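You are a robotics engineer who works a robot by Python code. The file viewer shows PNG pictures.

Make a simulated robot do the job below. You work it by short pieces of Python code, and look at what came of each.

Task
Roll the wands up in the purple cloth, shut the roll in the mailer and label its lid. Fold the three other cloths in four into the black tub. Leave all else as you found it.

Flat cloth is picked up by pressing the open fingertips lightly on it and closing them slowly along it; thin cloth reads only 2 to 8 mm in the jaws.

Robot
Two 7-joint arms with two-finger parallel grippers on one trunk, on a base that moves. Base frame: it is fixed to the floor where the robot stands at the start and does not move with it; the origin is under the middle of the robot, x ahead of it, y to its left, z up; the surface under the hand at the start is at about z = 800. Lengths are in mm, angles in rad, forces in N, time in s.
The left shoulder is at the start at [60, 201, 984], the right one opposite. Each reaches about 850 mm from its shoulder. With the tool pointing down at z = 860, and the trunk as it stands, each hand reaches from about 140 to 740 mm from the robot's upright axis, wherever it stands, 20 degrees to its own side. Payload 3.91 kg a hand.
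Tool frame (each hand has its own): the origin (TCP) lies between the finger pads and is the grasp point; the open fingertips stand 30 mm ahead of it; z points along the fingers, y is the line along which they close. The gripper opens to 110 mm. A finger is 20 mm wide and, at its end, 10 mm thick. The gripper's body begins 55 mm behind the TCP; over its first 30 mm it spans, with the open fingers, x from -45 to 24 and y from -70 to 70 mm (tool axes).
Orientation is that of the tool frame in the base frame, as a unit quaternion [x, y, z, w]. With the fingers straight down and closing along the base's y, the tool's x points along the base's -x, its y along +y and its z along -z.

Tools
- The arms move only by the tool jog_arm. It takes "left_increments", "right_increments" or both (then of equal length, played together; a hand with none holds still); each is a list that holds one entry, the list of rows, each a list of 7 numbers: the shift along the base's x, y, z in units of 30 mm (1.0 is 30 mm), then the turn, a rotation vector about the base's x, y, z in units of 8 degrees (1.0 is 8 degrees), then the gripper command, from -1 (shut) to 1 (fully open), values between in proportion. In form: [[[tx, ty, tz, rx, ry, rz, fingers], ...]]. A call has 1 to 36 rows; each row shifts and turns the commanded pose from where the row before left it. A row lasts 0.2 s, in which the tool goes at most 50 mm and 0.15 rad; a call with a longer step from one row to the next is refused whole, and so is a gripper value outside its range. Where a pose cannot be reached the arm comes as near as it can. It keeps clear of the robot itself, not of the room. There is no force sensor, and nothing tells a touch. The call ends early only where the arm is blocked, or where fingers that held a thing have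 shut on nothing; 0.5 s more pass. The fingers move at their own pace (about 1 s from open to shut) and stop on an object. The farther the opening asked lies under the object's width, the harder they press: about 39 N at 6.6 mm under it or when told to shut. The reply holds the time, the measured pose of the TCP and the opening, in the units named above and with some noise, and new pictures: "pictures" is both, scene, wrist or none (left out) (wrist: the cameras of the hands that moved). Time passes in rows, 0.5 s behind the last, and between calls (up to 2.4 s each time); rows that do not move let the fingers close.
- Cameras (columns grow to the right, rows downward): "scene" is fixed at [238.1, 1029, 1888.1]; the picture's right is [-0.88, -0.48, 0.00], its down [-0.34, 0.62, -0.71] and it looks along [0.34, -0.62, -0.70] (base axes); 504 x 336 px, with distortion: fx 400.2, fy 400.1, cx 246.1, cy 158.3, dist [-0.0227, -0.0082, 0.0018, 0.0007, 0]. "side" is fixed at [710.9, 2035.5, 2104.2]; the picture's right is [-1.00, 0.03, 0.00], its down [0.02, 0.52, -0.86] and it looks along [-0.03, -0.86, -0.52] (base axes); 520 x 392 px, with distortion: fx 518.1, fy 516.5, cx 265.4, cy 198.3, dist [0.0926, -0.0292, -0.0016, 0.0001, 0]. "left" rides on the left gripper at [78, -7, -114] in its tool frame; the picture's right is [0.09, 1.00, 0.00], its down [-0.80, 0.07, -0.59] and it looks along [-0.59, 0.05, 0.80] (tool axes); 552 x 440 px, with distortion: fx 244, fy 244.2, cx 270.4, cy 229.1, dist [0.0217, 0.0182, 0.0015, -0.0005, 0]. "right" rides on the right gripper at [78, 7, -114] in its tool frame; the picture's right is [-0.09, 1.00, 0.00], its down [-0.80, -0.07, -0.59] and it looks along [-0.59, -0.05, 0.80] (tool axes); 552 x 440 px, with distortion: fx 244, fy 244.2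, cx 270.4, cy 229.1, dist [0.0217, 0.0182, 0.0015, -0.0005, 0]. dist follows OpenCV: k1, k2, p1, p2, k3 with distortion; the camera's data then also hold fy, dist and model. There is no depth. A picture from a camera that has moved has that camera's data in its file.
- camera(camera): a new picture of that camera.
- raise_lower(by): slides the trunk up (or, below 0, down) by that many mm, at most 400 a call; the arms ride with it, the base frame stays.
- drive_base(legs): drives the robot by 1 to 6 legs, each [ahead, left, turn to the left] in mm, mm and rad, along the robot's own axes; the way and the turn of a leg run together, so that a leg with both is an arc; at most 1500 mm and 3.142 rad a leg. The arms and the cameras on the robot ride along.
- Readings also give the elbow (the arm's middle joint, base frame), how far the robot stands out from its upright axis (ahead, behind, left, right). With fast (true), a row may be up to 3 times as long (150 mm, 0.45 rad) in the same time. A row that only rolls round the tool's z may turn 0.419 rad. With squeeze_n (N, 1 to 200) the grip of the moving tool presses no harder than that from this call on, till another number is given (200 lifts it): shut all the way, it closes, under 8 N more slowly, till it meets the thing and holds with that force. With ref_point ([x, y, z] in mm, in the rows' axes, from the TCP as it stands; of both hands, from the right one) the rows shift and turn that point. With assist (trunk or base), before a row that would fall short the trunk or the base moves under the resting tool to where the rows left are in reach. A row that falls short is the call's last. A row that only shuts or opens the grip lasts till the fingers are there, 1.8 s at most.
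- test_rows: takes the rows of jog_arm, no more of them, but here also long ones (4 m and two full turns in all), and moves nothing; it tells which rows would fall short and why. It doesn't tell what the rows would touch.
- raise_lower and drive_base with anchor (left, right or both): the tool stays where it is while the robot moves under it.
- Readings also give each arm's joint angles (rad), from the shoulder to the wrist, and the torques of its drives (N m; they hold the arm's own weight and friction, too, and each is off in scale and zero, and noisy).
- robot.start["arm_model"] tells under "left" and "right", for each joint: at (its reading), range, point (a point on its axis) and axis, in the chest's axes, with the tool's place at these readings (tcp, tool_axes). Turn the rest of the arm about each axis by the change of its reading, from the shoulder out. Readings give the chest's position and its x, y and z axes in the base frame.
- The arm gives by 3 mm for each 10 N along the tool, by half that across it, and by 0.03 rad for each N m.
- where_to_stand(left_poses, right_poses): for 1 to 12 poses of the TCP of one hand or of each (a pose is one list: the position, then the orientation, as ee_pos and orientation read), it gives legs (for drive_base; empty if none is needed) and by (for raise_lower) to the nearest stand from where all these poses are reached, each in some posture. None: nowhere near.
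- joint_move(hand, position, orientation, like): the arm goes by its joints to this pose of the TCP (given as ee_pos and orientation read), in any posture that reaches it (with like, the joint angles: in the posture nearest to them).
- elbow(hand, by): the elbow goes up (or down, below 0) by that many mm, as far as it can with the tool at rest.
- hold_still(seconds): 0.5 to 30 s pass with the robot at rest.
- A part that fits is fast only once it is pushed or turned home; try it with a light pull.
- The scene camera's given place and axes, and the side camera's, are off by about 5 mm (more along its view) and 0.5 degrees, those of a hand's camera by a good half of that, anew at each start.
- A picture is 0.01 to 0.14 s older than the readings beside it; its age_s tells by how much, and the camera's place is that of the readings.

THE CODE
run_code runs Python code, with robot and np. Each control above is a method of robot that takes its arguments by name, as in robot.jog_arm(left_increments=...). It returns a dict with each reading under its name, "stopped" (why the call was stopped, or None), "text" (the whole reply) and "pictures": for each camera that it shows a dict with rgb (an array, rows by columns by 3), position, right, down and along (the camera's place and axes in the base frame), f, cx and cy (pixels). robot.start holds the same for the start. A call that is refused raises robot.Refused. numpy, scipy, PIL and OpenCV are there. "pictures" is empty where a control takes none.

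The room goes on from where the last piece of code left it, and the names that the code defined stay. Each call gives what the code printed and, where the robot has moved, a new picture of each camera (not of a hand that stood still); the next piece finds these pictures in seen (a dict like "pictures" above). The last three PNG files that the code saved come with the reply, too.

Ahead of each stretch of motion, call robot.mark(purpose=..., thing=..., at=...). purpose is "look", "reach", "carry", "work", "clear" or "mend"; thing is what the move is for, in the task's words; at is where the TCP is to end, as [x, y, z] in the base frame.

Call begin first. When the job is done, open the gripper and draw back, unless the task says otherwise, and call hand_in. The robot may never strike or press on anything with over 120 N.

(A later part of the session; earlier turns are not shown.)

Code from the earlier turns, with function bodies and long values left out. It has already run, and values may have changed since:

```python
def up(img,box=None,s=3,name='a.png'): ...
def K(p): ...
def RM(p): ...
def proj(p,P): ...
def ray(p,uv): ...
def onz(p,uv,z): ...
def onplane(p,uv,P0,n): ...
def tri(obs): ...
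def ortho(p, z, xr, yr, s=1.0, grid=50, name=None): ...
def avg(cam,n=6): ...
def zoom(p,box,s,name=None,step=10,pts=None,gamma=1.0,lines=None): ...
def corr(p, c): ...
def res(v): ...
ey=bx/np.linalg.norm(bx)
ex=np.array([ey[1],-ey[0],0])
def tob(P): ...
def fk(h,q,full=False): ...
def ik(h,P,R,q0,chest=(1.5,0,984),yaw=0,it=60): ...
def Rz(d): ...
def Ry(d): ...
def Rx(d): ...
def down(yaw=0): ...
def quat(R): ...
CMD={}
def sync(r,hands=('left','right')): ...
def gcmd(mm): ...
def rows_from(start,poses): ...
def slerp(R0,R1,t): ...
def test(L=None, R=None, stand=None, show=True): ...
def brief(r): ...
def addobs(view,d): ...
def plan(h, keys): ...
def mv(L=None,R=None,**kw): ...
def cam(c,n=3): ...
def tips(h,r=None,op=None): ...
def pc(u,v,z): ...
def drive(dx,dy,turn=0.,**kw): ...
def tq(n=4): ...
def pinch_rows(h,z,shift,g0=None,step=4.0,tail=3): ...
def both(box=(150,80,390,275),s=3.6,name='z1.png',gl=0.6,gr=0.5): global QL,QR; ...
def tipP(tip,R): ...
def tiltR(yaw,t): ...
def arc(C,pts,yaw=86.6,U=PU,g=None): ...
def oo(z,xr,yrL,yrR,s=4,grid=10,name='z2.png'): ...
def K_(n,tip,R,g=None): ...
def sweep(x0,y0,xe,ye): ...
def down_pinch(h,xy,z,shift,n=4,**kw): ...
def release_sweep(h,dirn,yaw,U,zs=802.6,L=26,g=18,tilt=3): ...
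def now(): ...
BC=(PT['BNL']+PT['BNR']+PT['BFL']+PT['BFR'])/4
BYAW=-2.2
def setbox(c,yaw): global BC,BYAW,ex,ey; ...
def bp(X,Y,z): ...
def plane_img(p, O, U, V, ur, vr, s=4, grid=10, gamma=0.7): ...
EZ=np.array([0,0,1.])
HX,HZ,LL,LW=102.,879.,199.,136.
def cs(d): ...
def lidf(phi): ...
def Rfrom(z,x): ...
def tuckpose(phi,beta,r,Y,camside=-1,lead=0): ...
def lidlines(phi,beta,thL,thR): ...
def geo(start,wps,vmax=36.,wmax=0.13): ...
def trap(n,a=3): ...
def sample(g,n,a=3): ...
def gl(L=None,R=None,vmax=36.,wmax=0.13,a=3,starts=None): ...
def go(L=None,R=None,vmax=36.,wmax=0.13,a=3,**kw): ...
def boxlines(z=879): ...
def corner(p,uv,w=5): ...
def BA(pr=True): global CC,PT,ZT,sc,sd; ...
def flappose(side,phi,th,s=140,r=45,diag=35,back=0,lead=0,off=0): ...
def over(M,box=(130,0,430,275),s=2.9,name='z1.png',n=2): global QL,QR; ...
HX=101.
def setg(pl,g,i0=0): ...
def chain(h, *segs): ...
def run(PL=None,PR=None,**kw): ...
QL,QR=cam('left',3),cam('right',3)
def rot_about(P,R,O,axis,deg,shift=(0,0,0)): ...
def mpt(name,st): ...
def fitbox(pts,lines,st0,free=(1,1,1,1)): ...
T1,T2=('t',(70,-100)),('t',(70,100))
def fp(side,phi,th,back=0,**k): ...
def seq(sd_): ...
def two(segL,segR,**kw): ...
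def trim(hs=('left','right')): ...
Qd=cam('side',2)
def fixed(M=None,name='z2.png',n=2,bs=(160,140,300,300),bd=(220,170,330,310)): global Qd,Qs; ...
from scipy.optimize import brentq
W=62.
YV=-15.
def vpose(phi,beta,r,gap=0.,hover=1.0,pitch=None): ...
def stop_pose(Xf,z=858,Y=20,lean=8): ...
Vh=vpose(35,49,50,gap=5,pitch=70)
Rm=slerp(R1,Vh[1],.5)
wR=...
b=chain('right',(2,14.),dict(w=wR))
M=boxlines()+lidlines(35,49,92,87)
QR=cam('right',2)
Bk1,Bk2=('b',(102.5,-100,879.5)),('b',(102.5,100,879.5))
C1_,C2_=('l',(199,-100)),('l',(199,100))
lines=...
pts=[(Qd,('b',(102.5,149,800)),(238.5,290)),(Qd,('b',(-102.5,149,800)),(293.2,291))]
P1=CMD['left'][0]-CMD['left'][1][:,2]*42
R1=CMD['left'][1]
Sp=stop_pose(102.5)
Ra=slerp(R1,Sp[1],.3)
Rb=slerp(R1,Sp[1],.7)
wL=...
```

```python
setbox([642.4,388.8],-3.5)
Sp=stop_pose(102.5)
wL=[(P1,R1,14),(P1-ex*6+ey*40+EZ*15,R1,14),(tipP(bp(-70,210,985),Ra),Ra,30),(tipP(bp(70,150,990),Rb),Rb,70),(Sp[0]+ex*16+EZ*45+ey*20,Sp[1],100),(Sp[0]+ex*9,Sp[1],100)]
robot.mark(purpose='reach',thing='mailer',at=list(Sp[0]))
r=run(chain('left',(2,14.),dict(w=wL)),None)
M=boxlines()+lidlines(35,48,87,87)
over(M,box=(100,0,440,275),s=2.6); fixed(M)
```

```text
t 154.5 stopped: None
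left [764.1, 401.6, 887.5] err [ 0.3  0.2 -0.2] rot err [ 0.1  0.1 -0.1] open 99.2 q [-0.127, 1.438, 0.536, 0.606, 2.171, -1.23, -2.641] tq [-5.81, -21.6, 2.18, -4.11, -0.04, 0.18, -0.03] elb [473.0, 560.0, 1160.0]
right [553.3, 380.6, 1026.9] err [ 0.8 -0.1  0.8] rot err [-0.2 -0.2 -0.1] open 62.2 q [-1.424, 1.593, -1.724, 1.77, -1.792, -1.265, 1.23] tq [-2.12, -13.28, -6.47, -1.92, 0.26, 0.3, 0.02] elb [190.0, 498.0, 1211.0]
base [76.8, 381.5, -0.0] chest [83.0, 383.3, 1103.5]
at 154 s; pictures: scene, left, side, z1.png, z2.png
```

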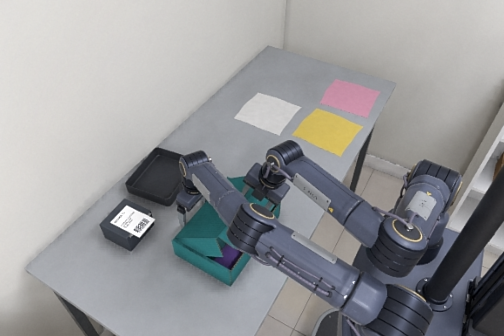

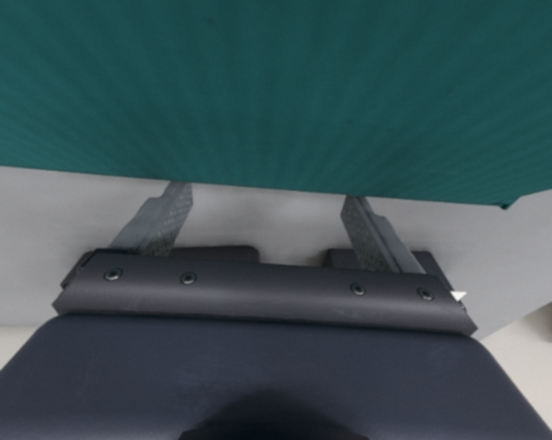

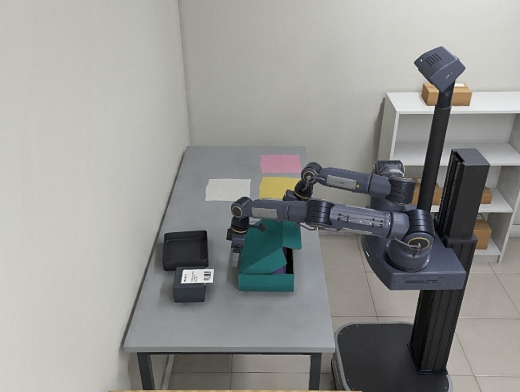

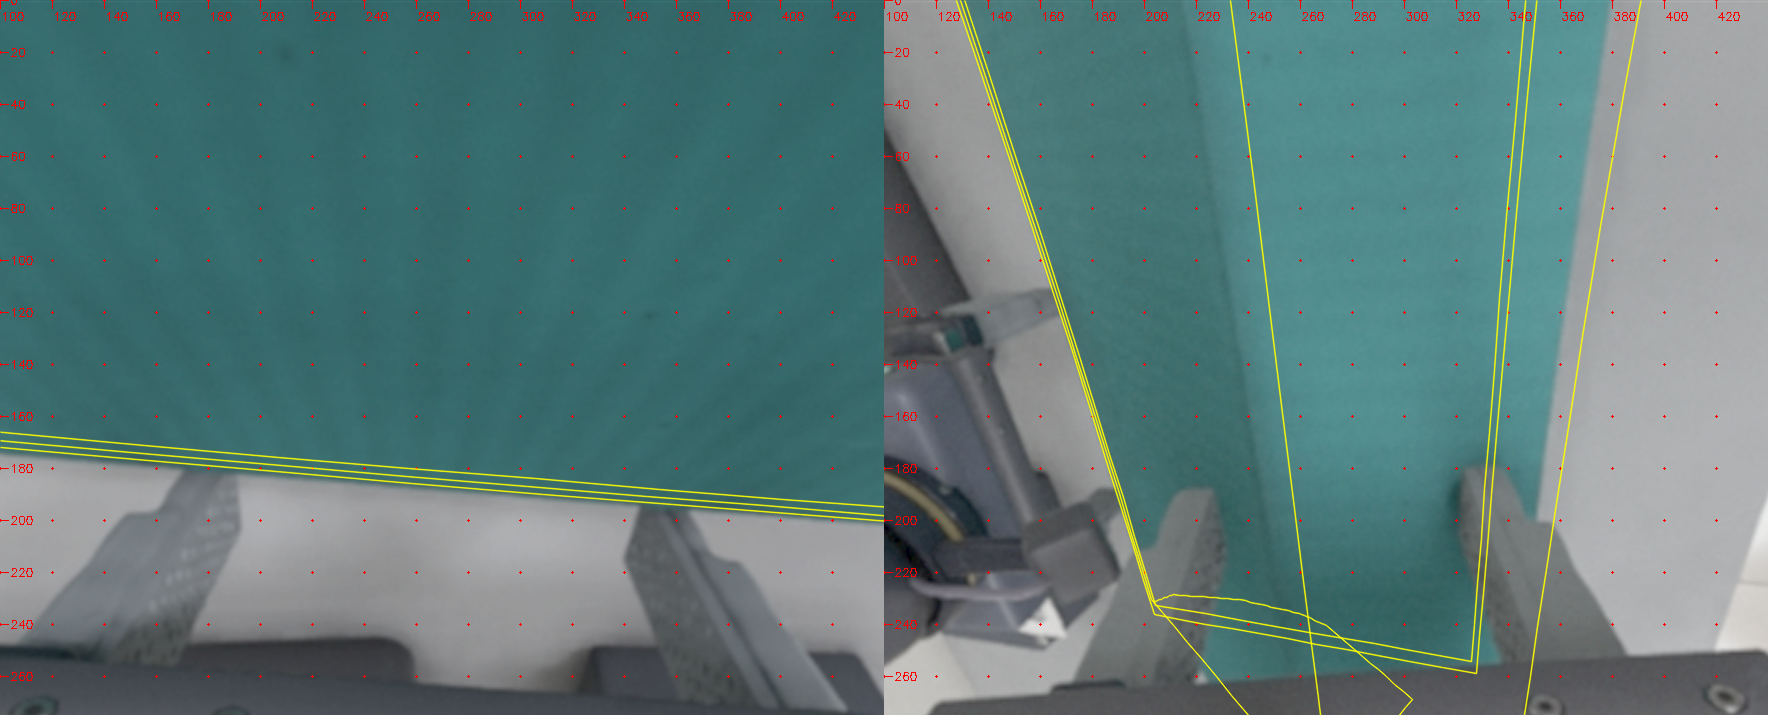

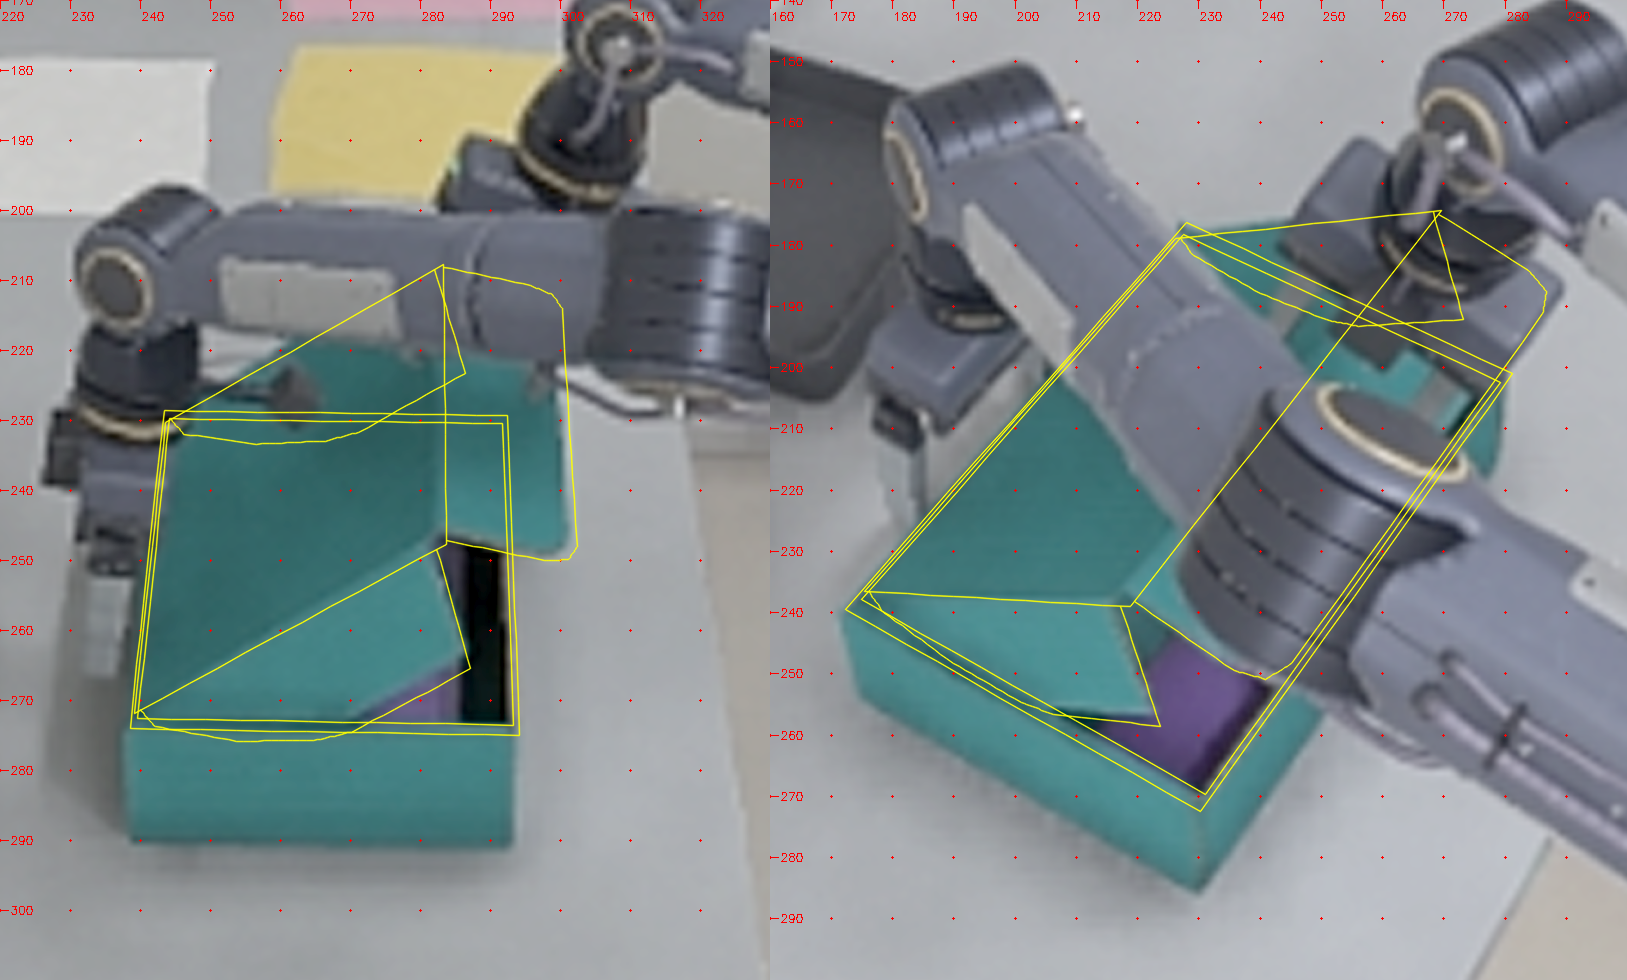

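```python
vs=[vpose(35.5,56,49,pitch=70)[:2],vpose(35,70,48,pitch=70)[:2],vpose(34,86,47,pitch=70)[:2],vpose(32,100,46)[:2],vpose(29,108,45)[:2],vpose(25,108,45)[:2]]
robot.mark(purpose='work',thing='mailer',at=list(vs[-1][0]))
a=chain('left',dict(w=[stop_pose(103.0)],vmax=6,a=1.5))
b=[tuple(CMD['right'])]*2+chain('right',dict(w=vs,vmax=9,a=2))
r=run(a,b)
M=boxlines()+lidlines(25,108,87,87)
over(M,box=(100,0,440,275),s=2.6); fixed(M)
```

```text
t 158.0 stopped: None
left [756.1, 402.0, 888.0] err [0.8 0.1 0.3] rot err [ 0.  -0.   0.1] open 99.0 q [-0.079, 1.428, 0.654, 0.684, 2.042, -1.241, -2.578] tq [-6.1, -19.79, 2.89, -1.84, 0.23, -0.42, -0.08] elb [474.0, 576.0, 1158.0]
right [572.2, 378.0, 959.5] err [-0.2 -0.1  1.3] rot err [-0.   0.3 -0.1] open 62.3 q [-1.372, 1.592, -1.51, 1.789, -1.721, -1.009, 1.201] tq [-1.35, -13.54, -6.22, -2.23, 0.25, 0.57, 0.04] elb [207.0, 495.0, 1210.0]
base [76.8, 381.5, -0.0] chest [82.9, 383.4, 1102.9]
at 158 s; pictures: scene, right, left, side, z1.png, z2.png
```

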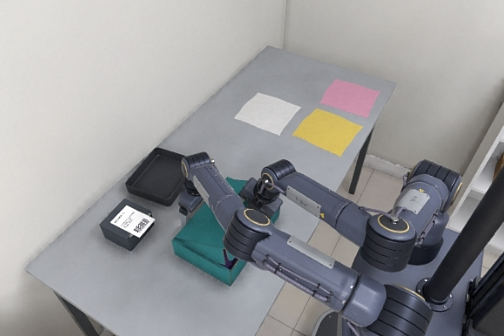

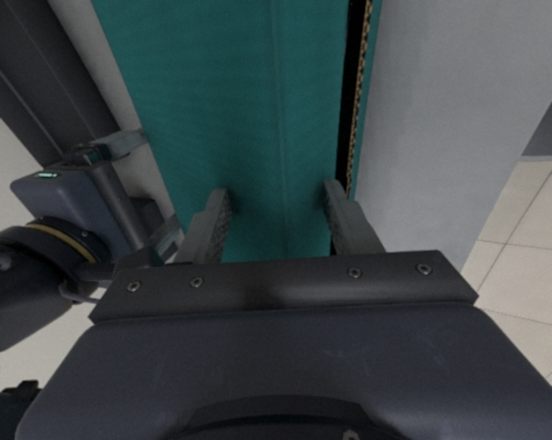

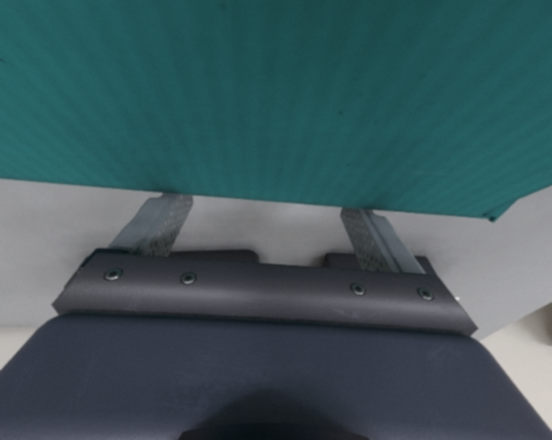

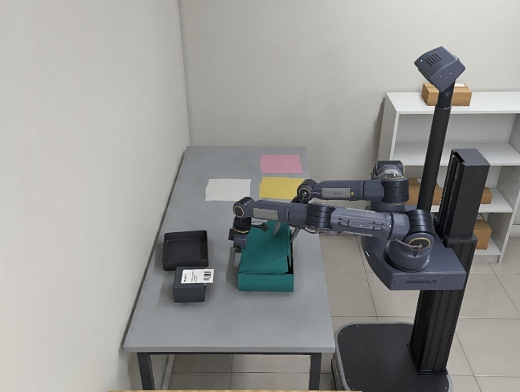

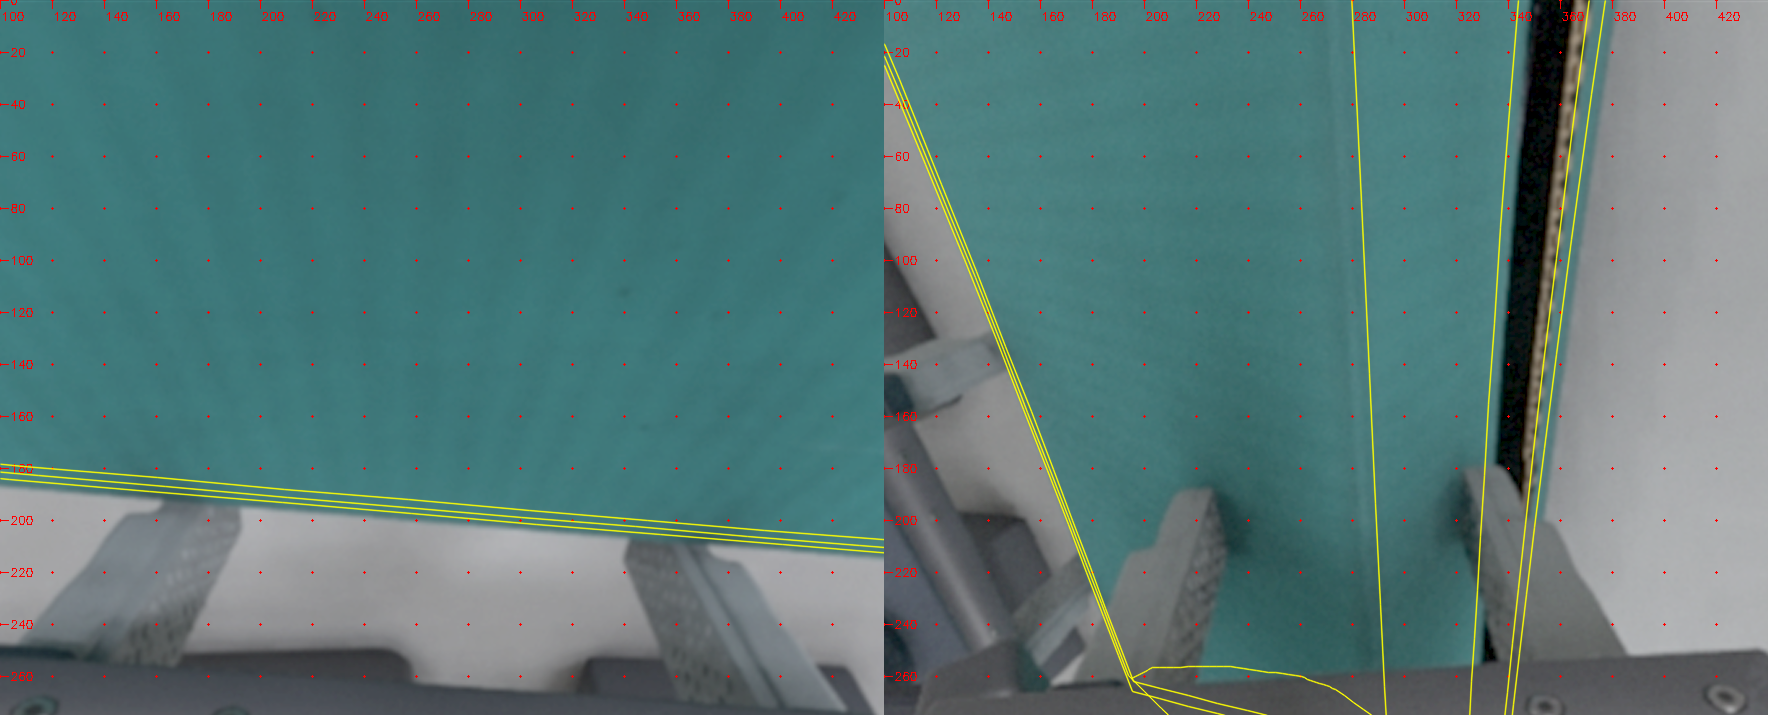

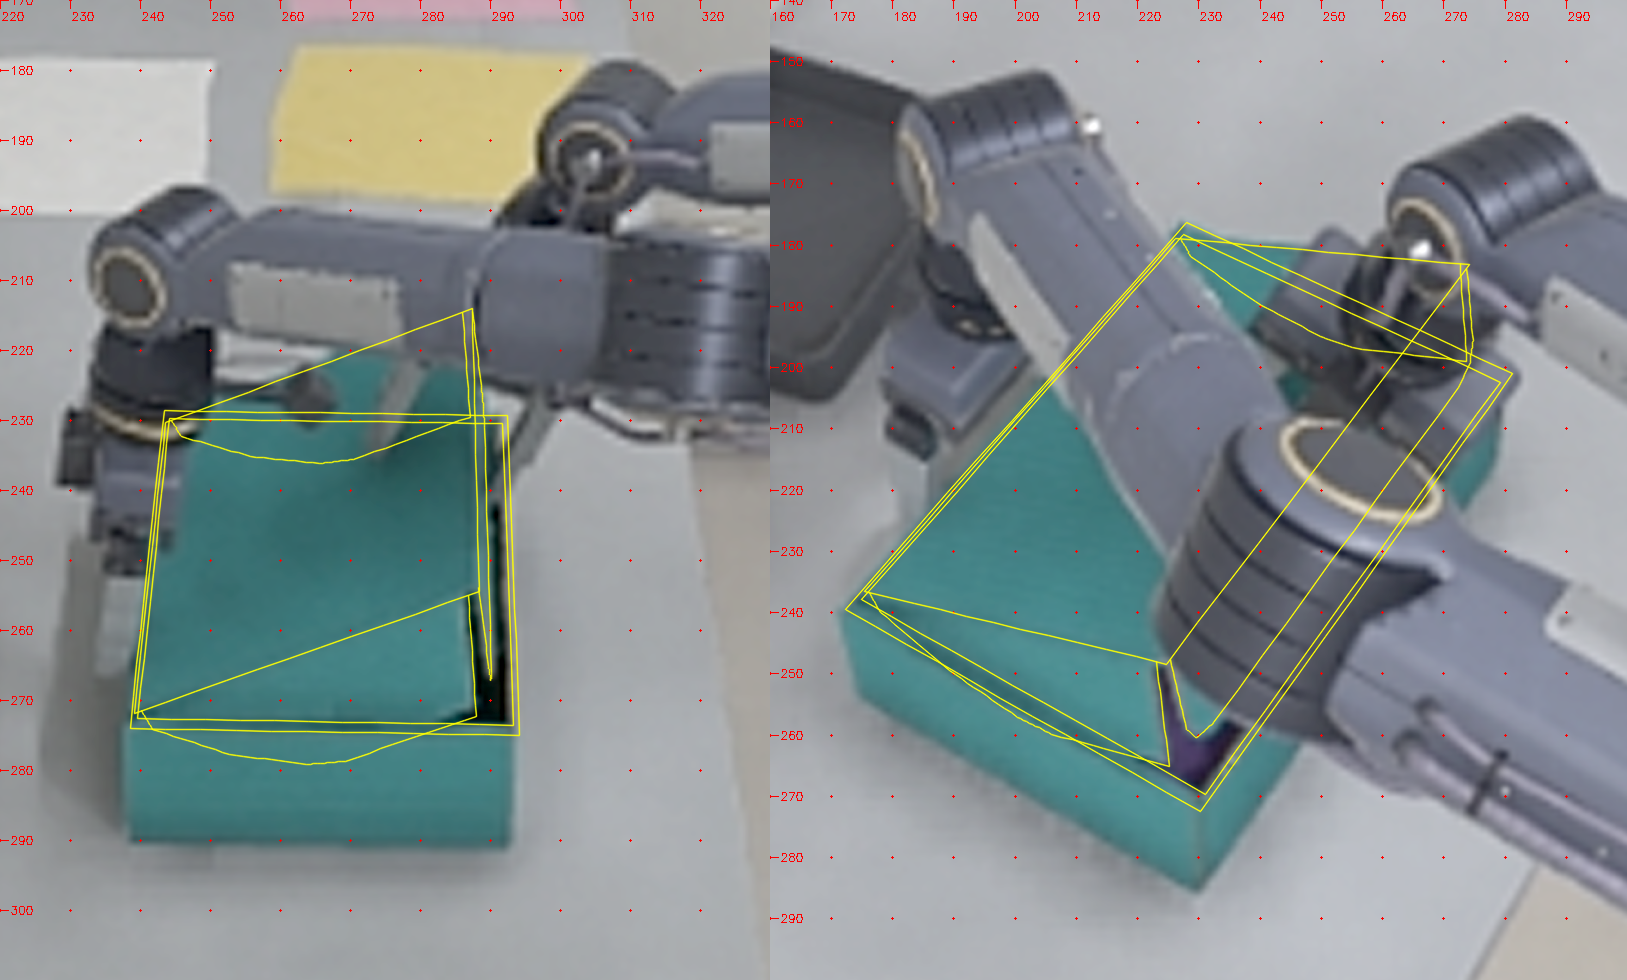

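```python
zoom(QR,(260,0,400,260),6,'z1.png',step=10,gamma=0.55)
F1,F2=('b',(-101,-100,879)),('b',(-101,100,879))
lines=[(QL,Bk1,Bk2,(100,186.6)),(QL,Bk1,Bk2,(440,214)),(QR,T1,T2,(346.8,3)),(QR,T1,T2,(334.5,175)),(QR,C1_,C2_,(273,5)),(QR,C1_,C2_,(287.5,180)),(QR,F1,F2,(367,3)),(QR,F1,F2,(347.6,185))]
c0=BC.copy(); y0=BYAW
LS=fitbox([],lines,[25,108,87,87],free=(1,1,0,0))
print('shift',(BC-c0)@ex,(BC-c0)@ey)
tp=tob(mpt(('t',(70,0)),LS)); print('tuck tip',tp,'radius',np.hypot(tp[0]-HX,tp[2]-HZ),'wall inner at',HX+99.5)
```

```text
box [644.1 388.7   0. ] -2.78 phi,beta,thL,thR [ 24.6 104.5  87.   87. ] res [-1.3  0.5 -0.2  0.3  1.2 -1.3  0.4  0.4]
shift 1.6922458838133263 0.000628103484258094
tuck tip [-92.3   0.  892.8] radius 193.79197609808307 wall inner at 200.5
at 158 s; pictures: z1.png
```

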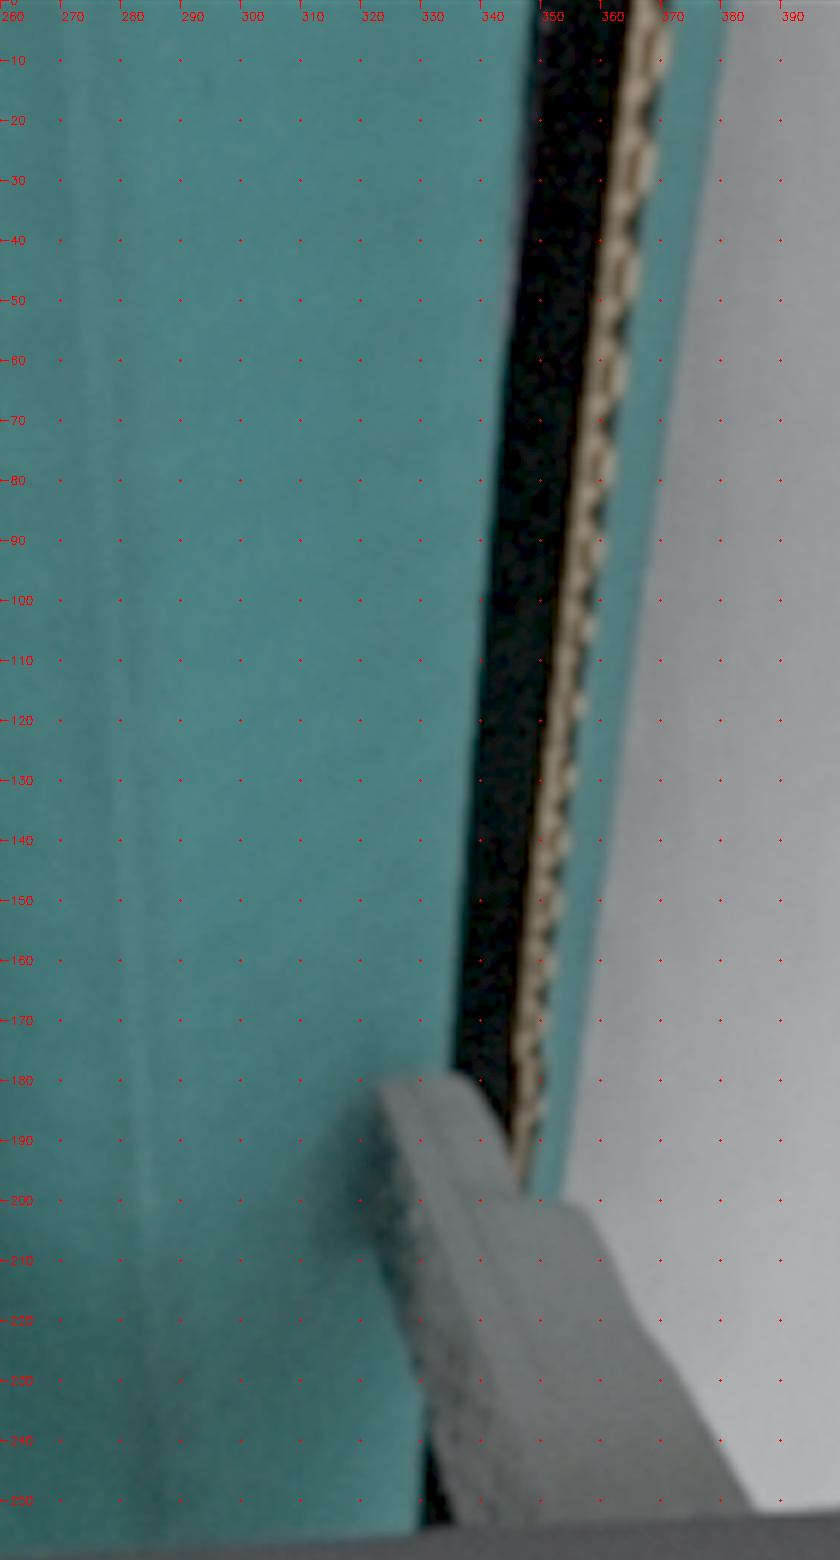

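```python
setbox(BC,-3.2)
vs=[vpose(21,108,44)[:2],vpose(16,107,43)[:2]]
robot.mark(purpose='work',thing='mailer',at=list(vs[-1][0]))
r=go(R=vs,vmax=8,a=2)
M=boxlines()+lidlines(16,104,87,87)
over(M,box=(100,0,440,275),s=2.6); fixed(M)
```

```text
t 159.7 stopped: None
left [756.1, 402.0, 888.0] err [0.8 0.1 0.3] rot err [ 0.  -0.   0.1] open 99.1 q [-0.079, 1.428, 0.653, 0.684, 2.042, -1.239, -2.578] tq [-6.12, -19.69, 2.73, -2.02, 0.22, -0.56, -0.07] elb [474.0, 576.0, 1158.0]
right [564.4, 378.4, 933.3] err [-0.3  0.3  1.1] rot err [-0.2 -0.3 -0.3] open 62.6 q [-1.431, 1.602, -1.386, 1.897, -1.574, -0.775, 1.107] tq [-1.34, -12.83, -5.63, -1.07, 0.18, 0.43, -0.05] elb [187.0, 499.0, 1209.0]
base [76.8, 381.5, -0.0] chest [82.9, 383.4, 1103.6]
at 160 s; pictures: scene, right, side, z1.png, z2.png
```

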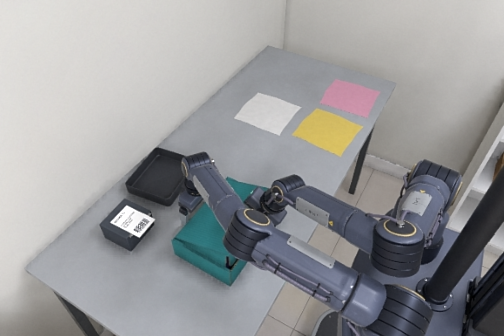

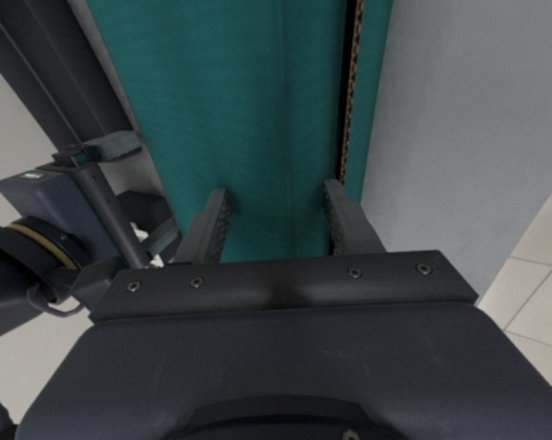

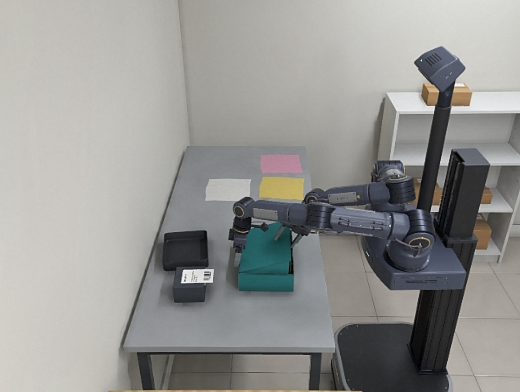

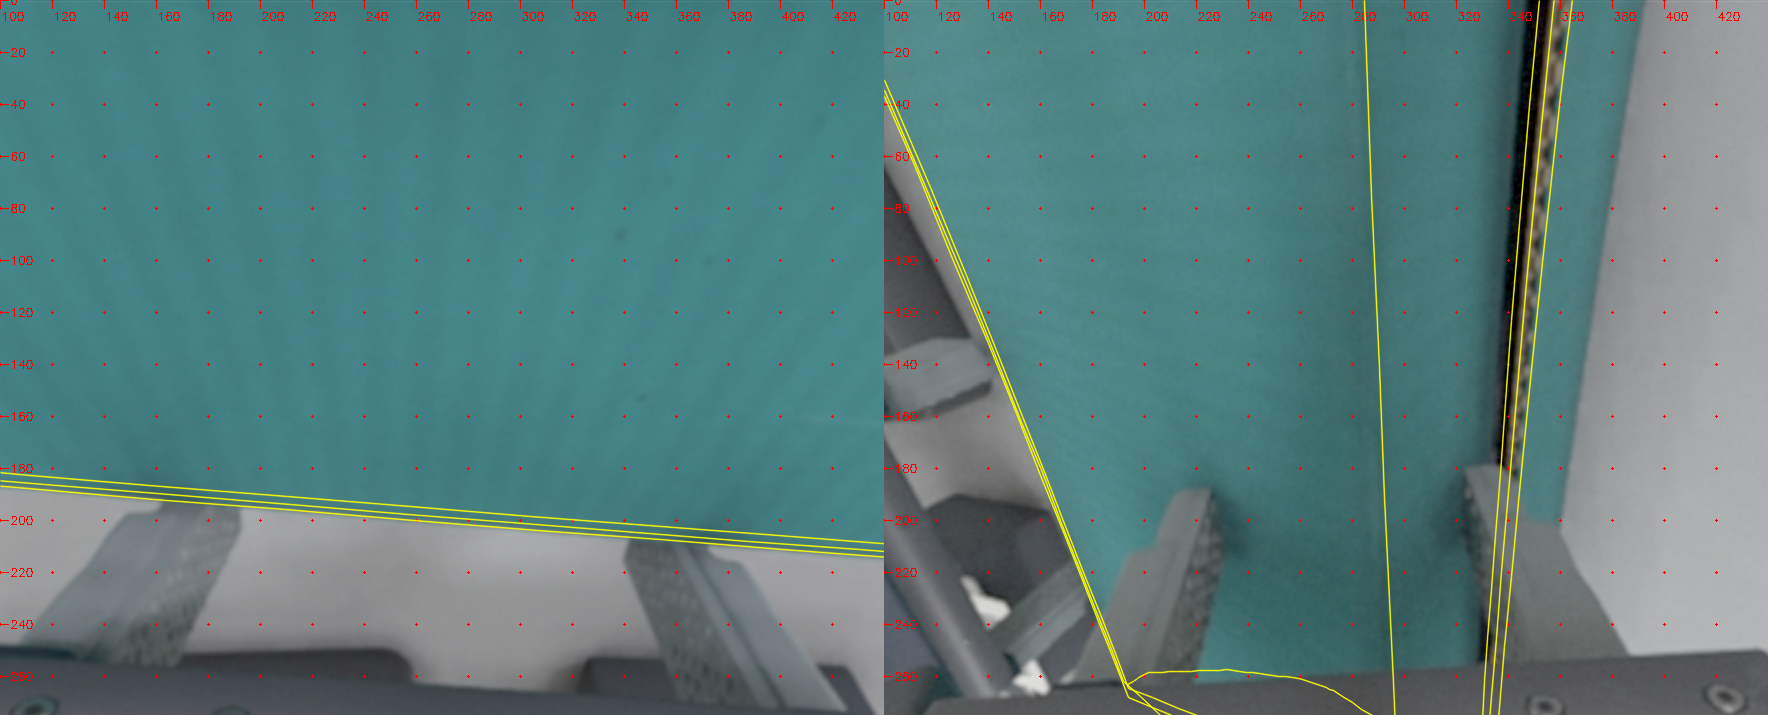

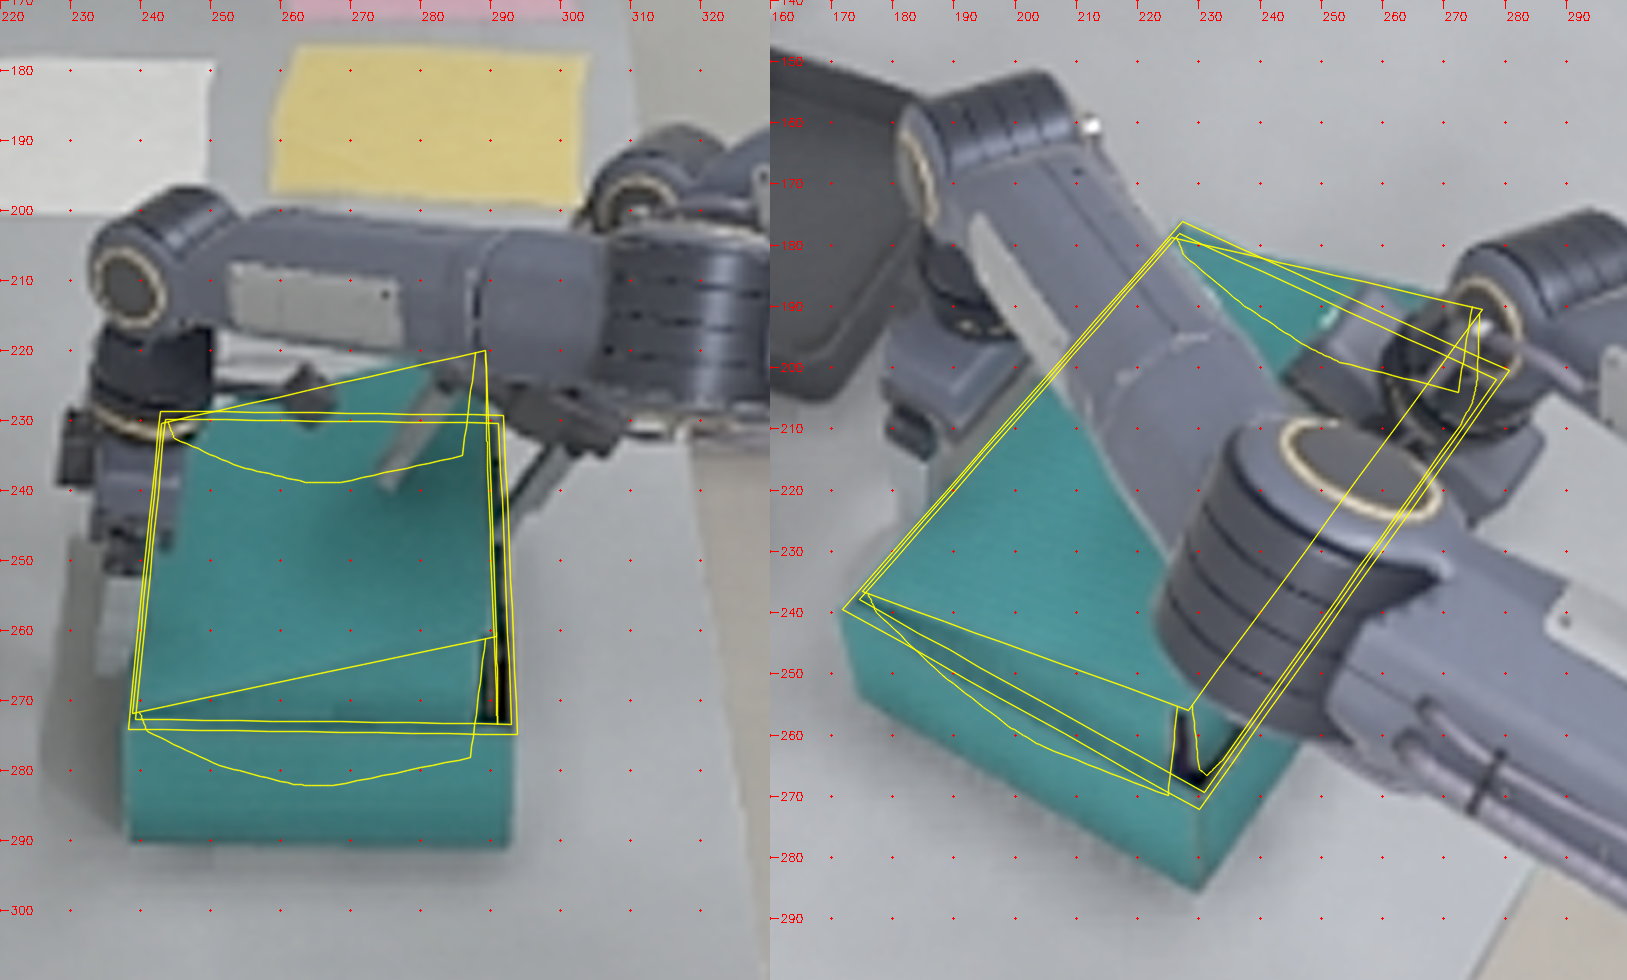

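```python
def farpose(phi,pitch,s=145,dz=0):
    H,S_,N_=lidf(phi); C2=H+S_*s+ey*YV-N_*1.5+EZ*dz; c,sn=cs(pitch); R=Rfrom(ex*c-EZ*sn,-ey); cd=ex*sn+EZ*c
    return tipP(C2-cd*W/2,R),R
vs=[farpose(13,74),farpose(7,88,146),farpose(2,92,147),farpose(0,93,147,-1.5)]
robot.mark(purpose='work',thing='mailer',at=list(vs[-1][0]))
r=run(None,chain('right',dict(w=vs,vmax=8,wmax=0.1,a=2),(2,None)))
M=boxlines()+lidlines(0,90,87,87)[:1]
over(M,box=(100,0,440,275),s=2.6); fixed(M)
```

```text
t: 161.3
left_ee_pos: [755.7, 401.5, 887.4]
left_orientation: [0.03, 0.997, -0.002, 0.069]
left_opening: 99.2
left_joint angles: [-0.079, 1.428, 0.653, 0.688, 2.042, -1.239, -2.576]
left_joint torques: [-6.07, -21.16, 2.72, -2.44, 0.04, -0.22, -0.09]
left_elbow: [474.0, 576.0, 1158.0]
right_ee_pos: [567.2, 377.9, 934.2]
right_orientation: [-0.683, 0.724, -0.072, 0.066]
right_opening: 61.7
right_joint angles: [-1.264, 1.531, -1.41, 1.682, -1.869, -1.086, 1.269]
right_joint torques: [-2.68, -14.14, -6.31, -2.31, 0.08, 0.01, 0.04]
right_elbow: [243.0, 479.0, 1227.0]
right joints allow a turn about the tool's z of: [1.396, -4.887]
trunk travel left (down, up): [-548.0, 42.0]
robot x, y, heading: [76.8, 381.5, -0.0]
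stands out: [710.0, 290.0, 290.0, 290.0]
chest position: [83.4, 383.3, 1103.6]
chest axes: [[1.0, 0.0004, -0.0026], [-0.0004, 1.0, -0.0006], [0.0026, 0.0006, 1.0]]
stopped in row 5 (right hand): the held thing left the tool; the commanded pose is now the measured one
t 161.3 stopped: stopped in row 5 (right hand): the held thing left the tool; the commanded pose is now the measured one
left [755.7, 401.5, 887.4] err [ 0.4 -0.4 -0.3] rot err [0.  0.1 0.1] open 99.2 q [-0.079, 1.428, 0.653, 0.688, 2.042, -1.239, -2.576] tq [-6.07, -21.16, 2.72, -2.44, 0.04, -0.22, -0.09] elb [474.0, 576.0, 1158.0]
right [567.2, 377.9, 934.2] err [-0.8 -0.1 23.6] rot err [ -1.  -14.2  -0.1] open 61.7 q [-1.264, 1.531, -1.41, 1.682, -1.869, -1.086, 1.269] tq [-2.68, -14.14, -6.31, -2.31, 0.08, 0.01, 0.04] elb [243.0, 479.0, 1227.0]
base [76.8, 381.5, -0.0] chest [83.4, 383.3, 1103.6]
at 161 s; pictures: scene, right, side, z1.png, z2.png
```

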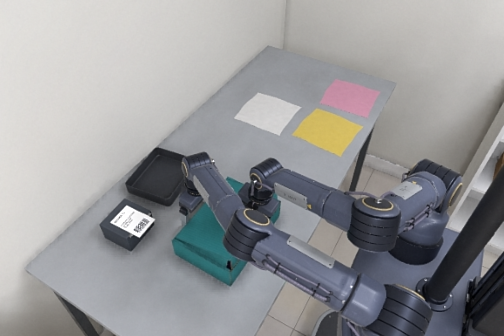

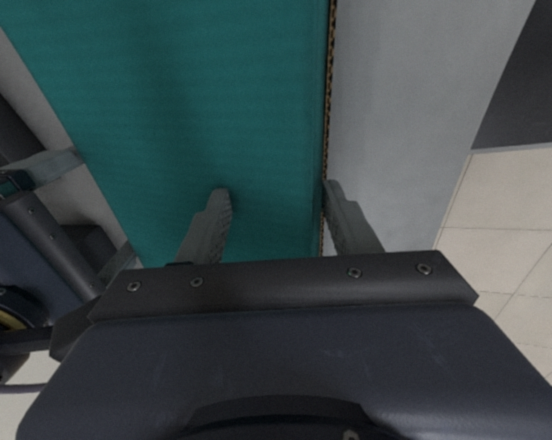

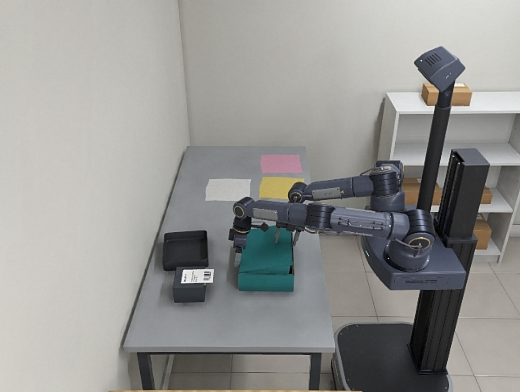

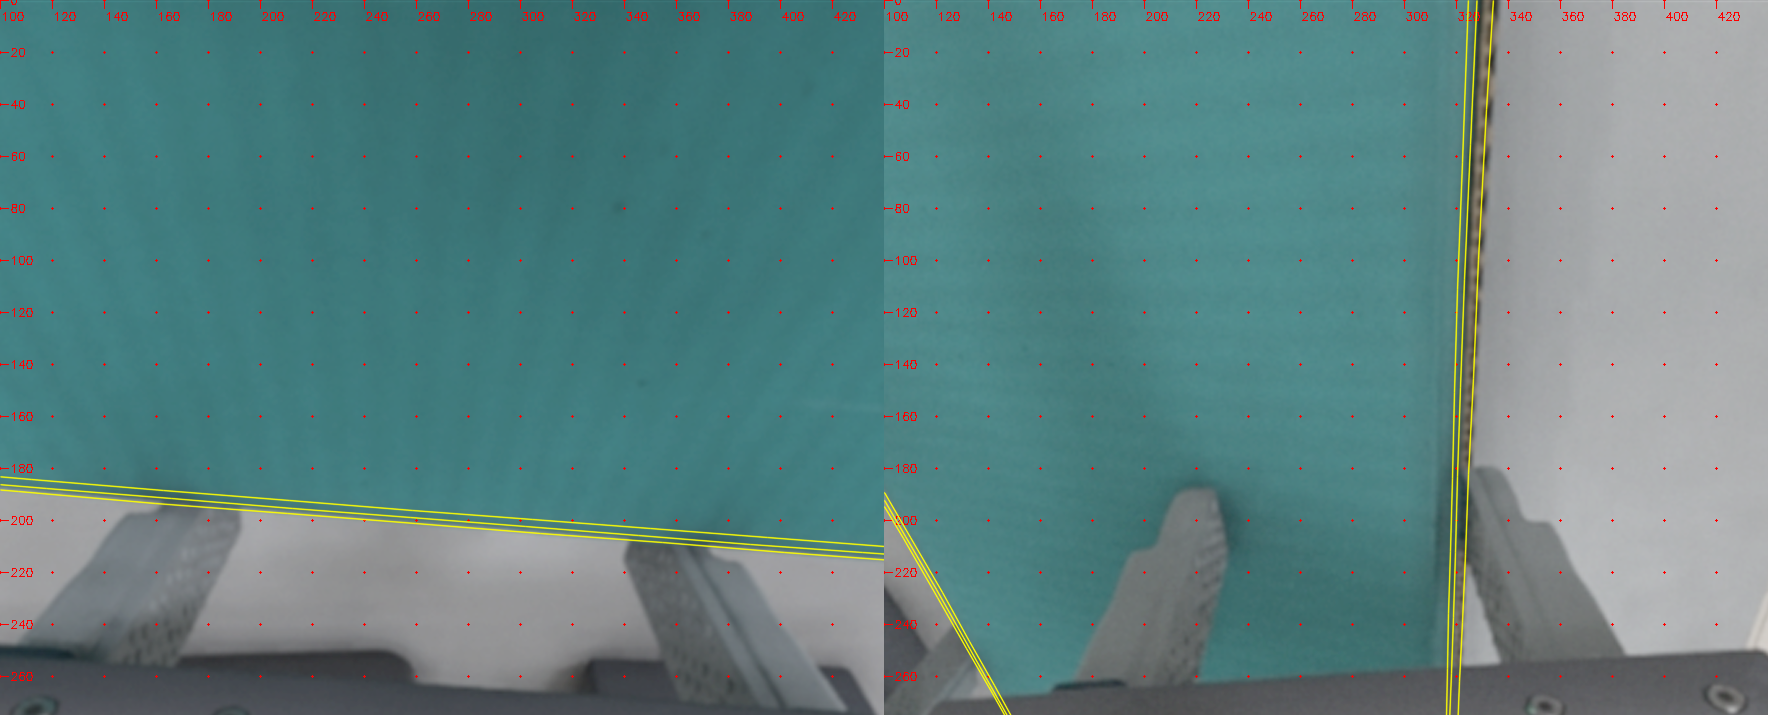

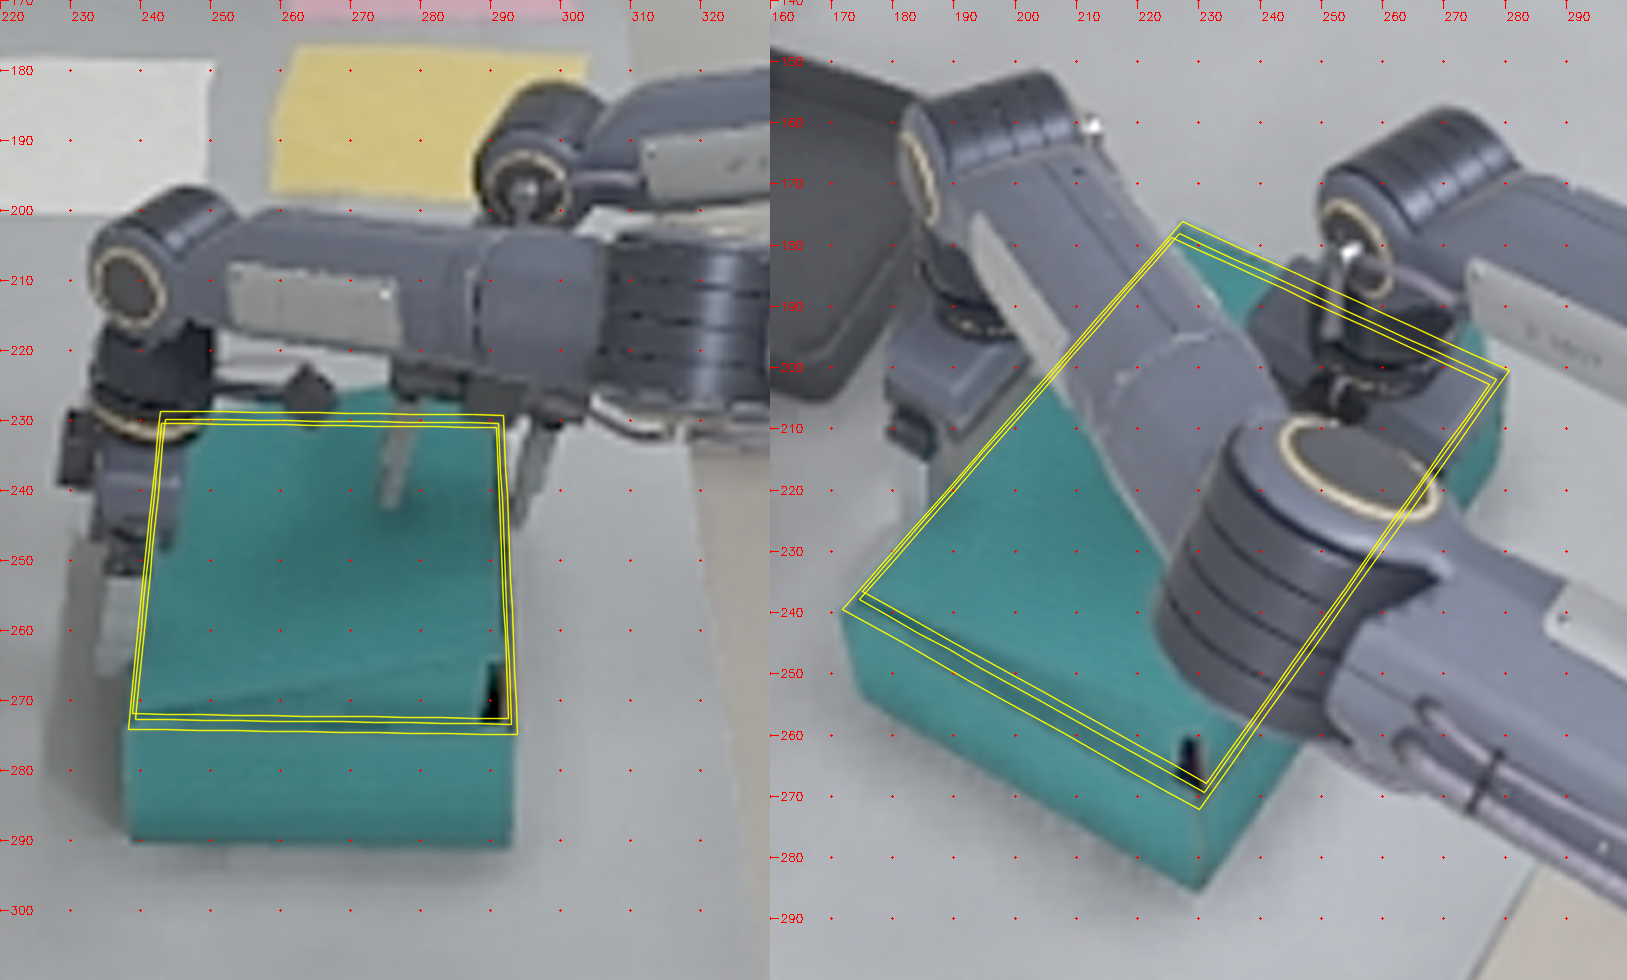

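```python
M=boxlines()+lidlines(10,-90,-90,-90)[:1]
fixed(M); over(M,box=(0,0,552,440),s=1.6)
```

```text
at 161 s; pictures: z2.png, z1.png
```

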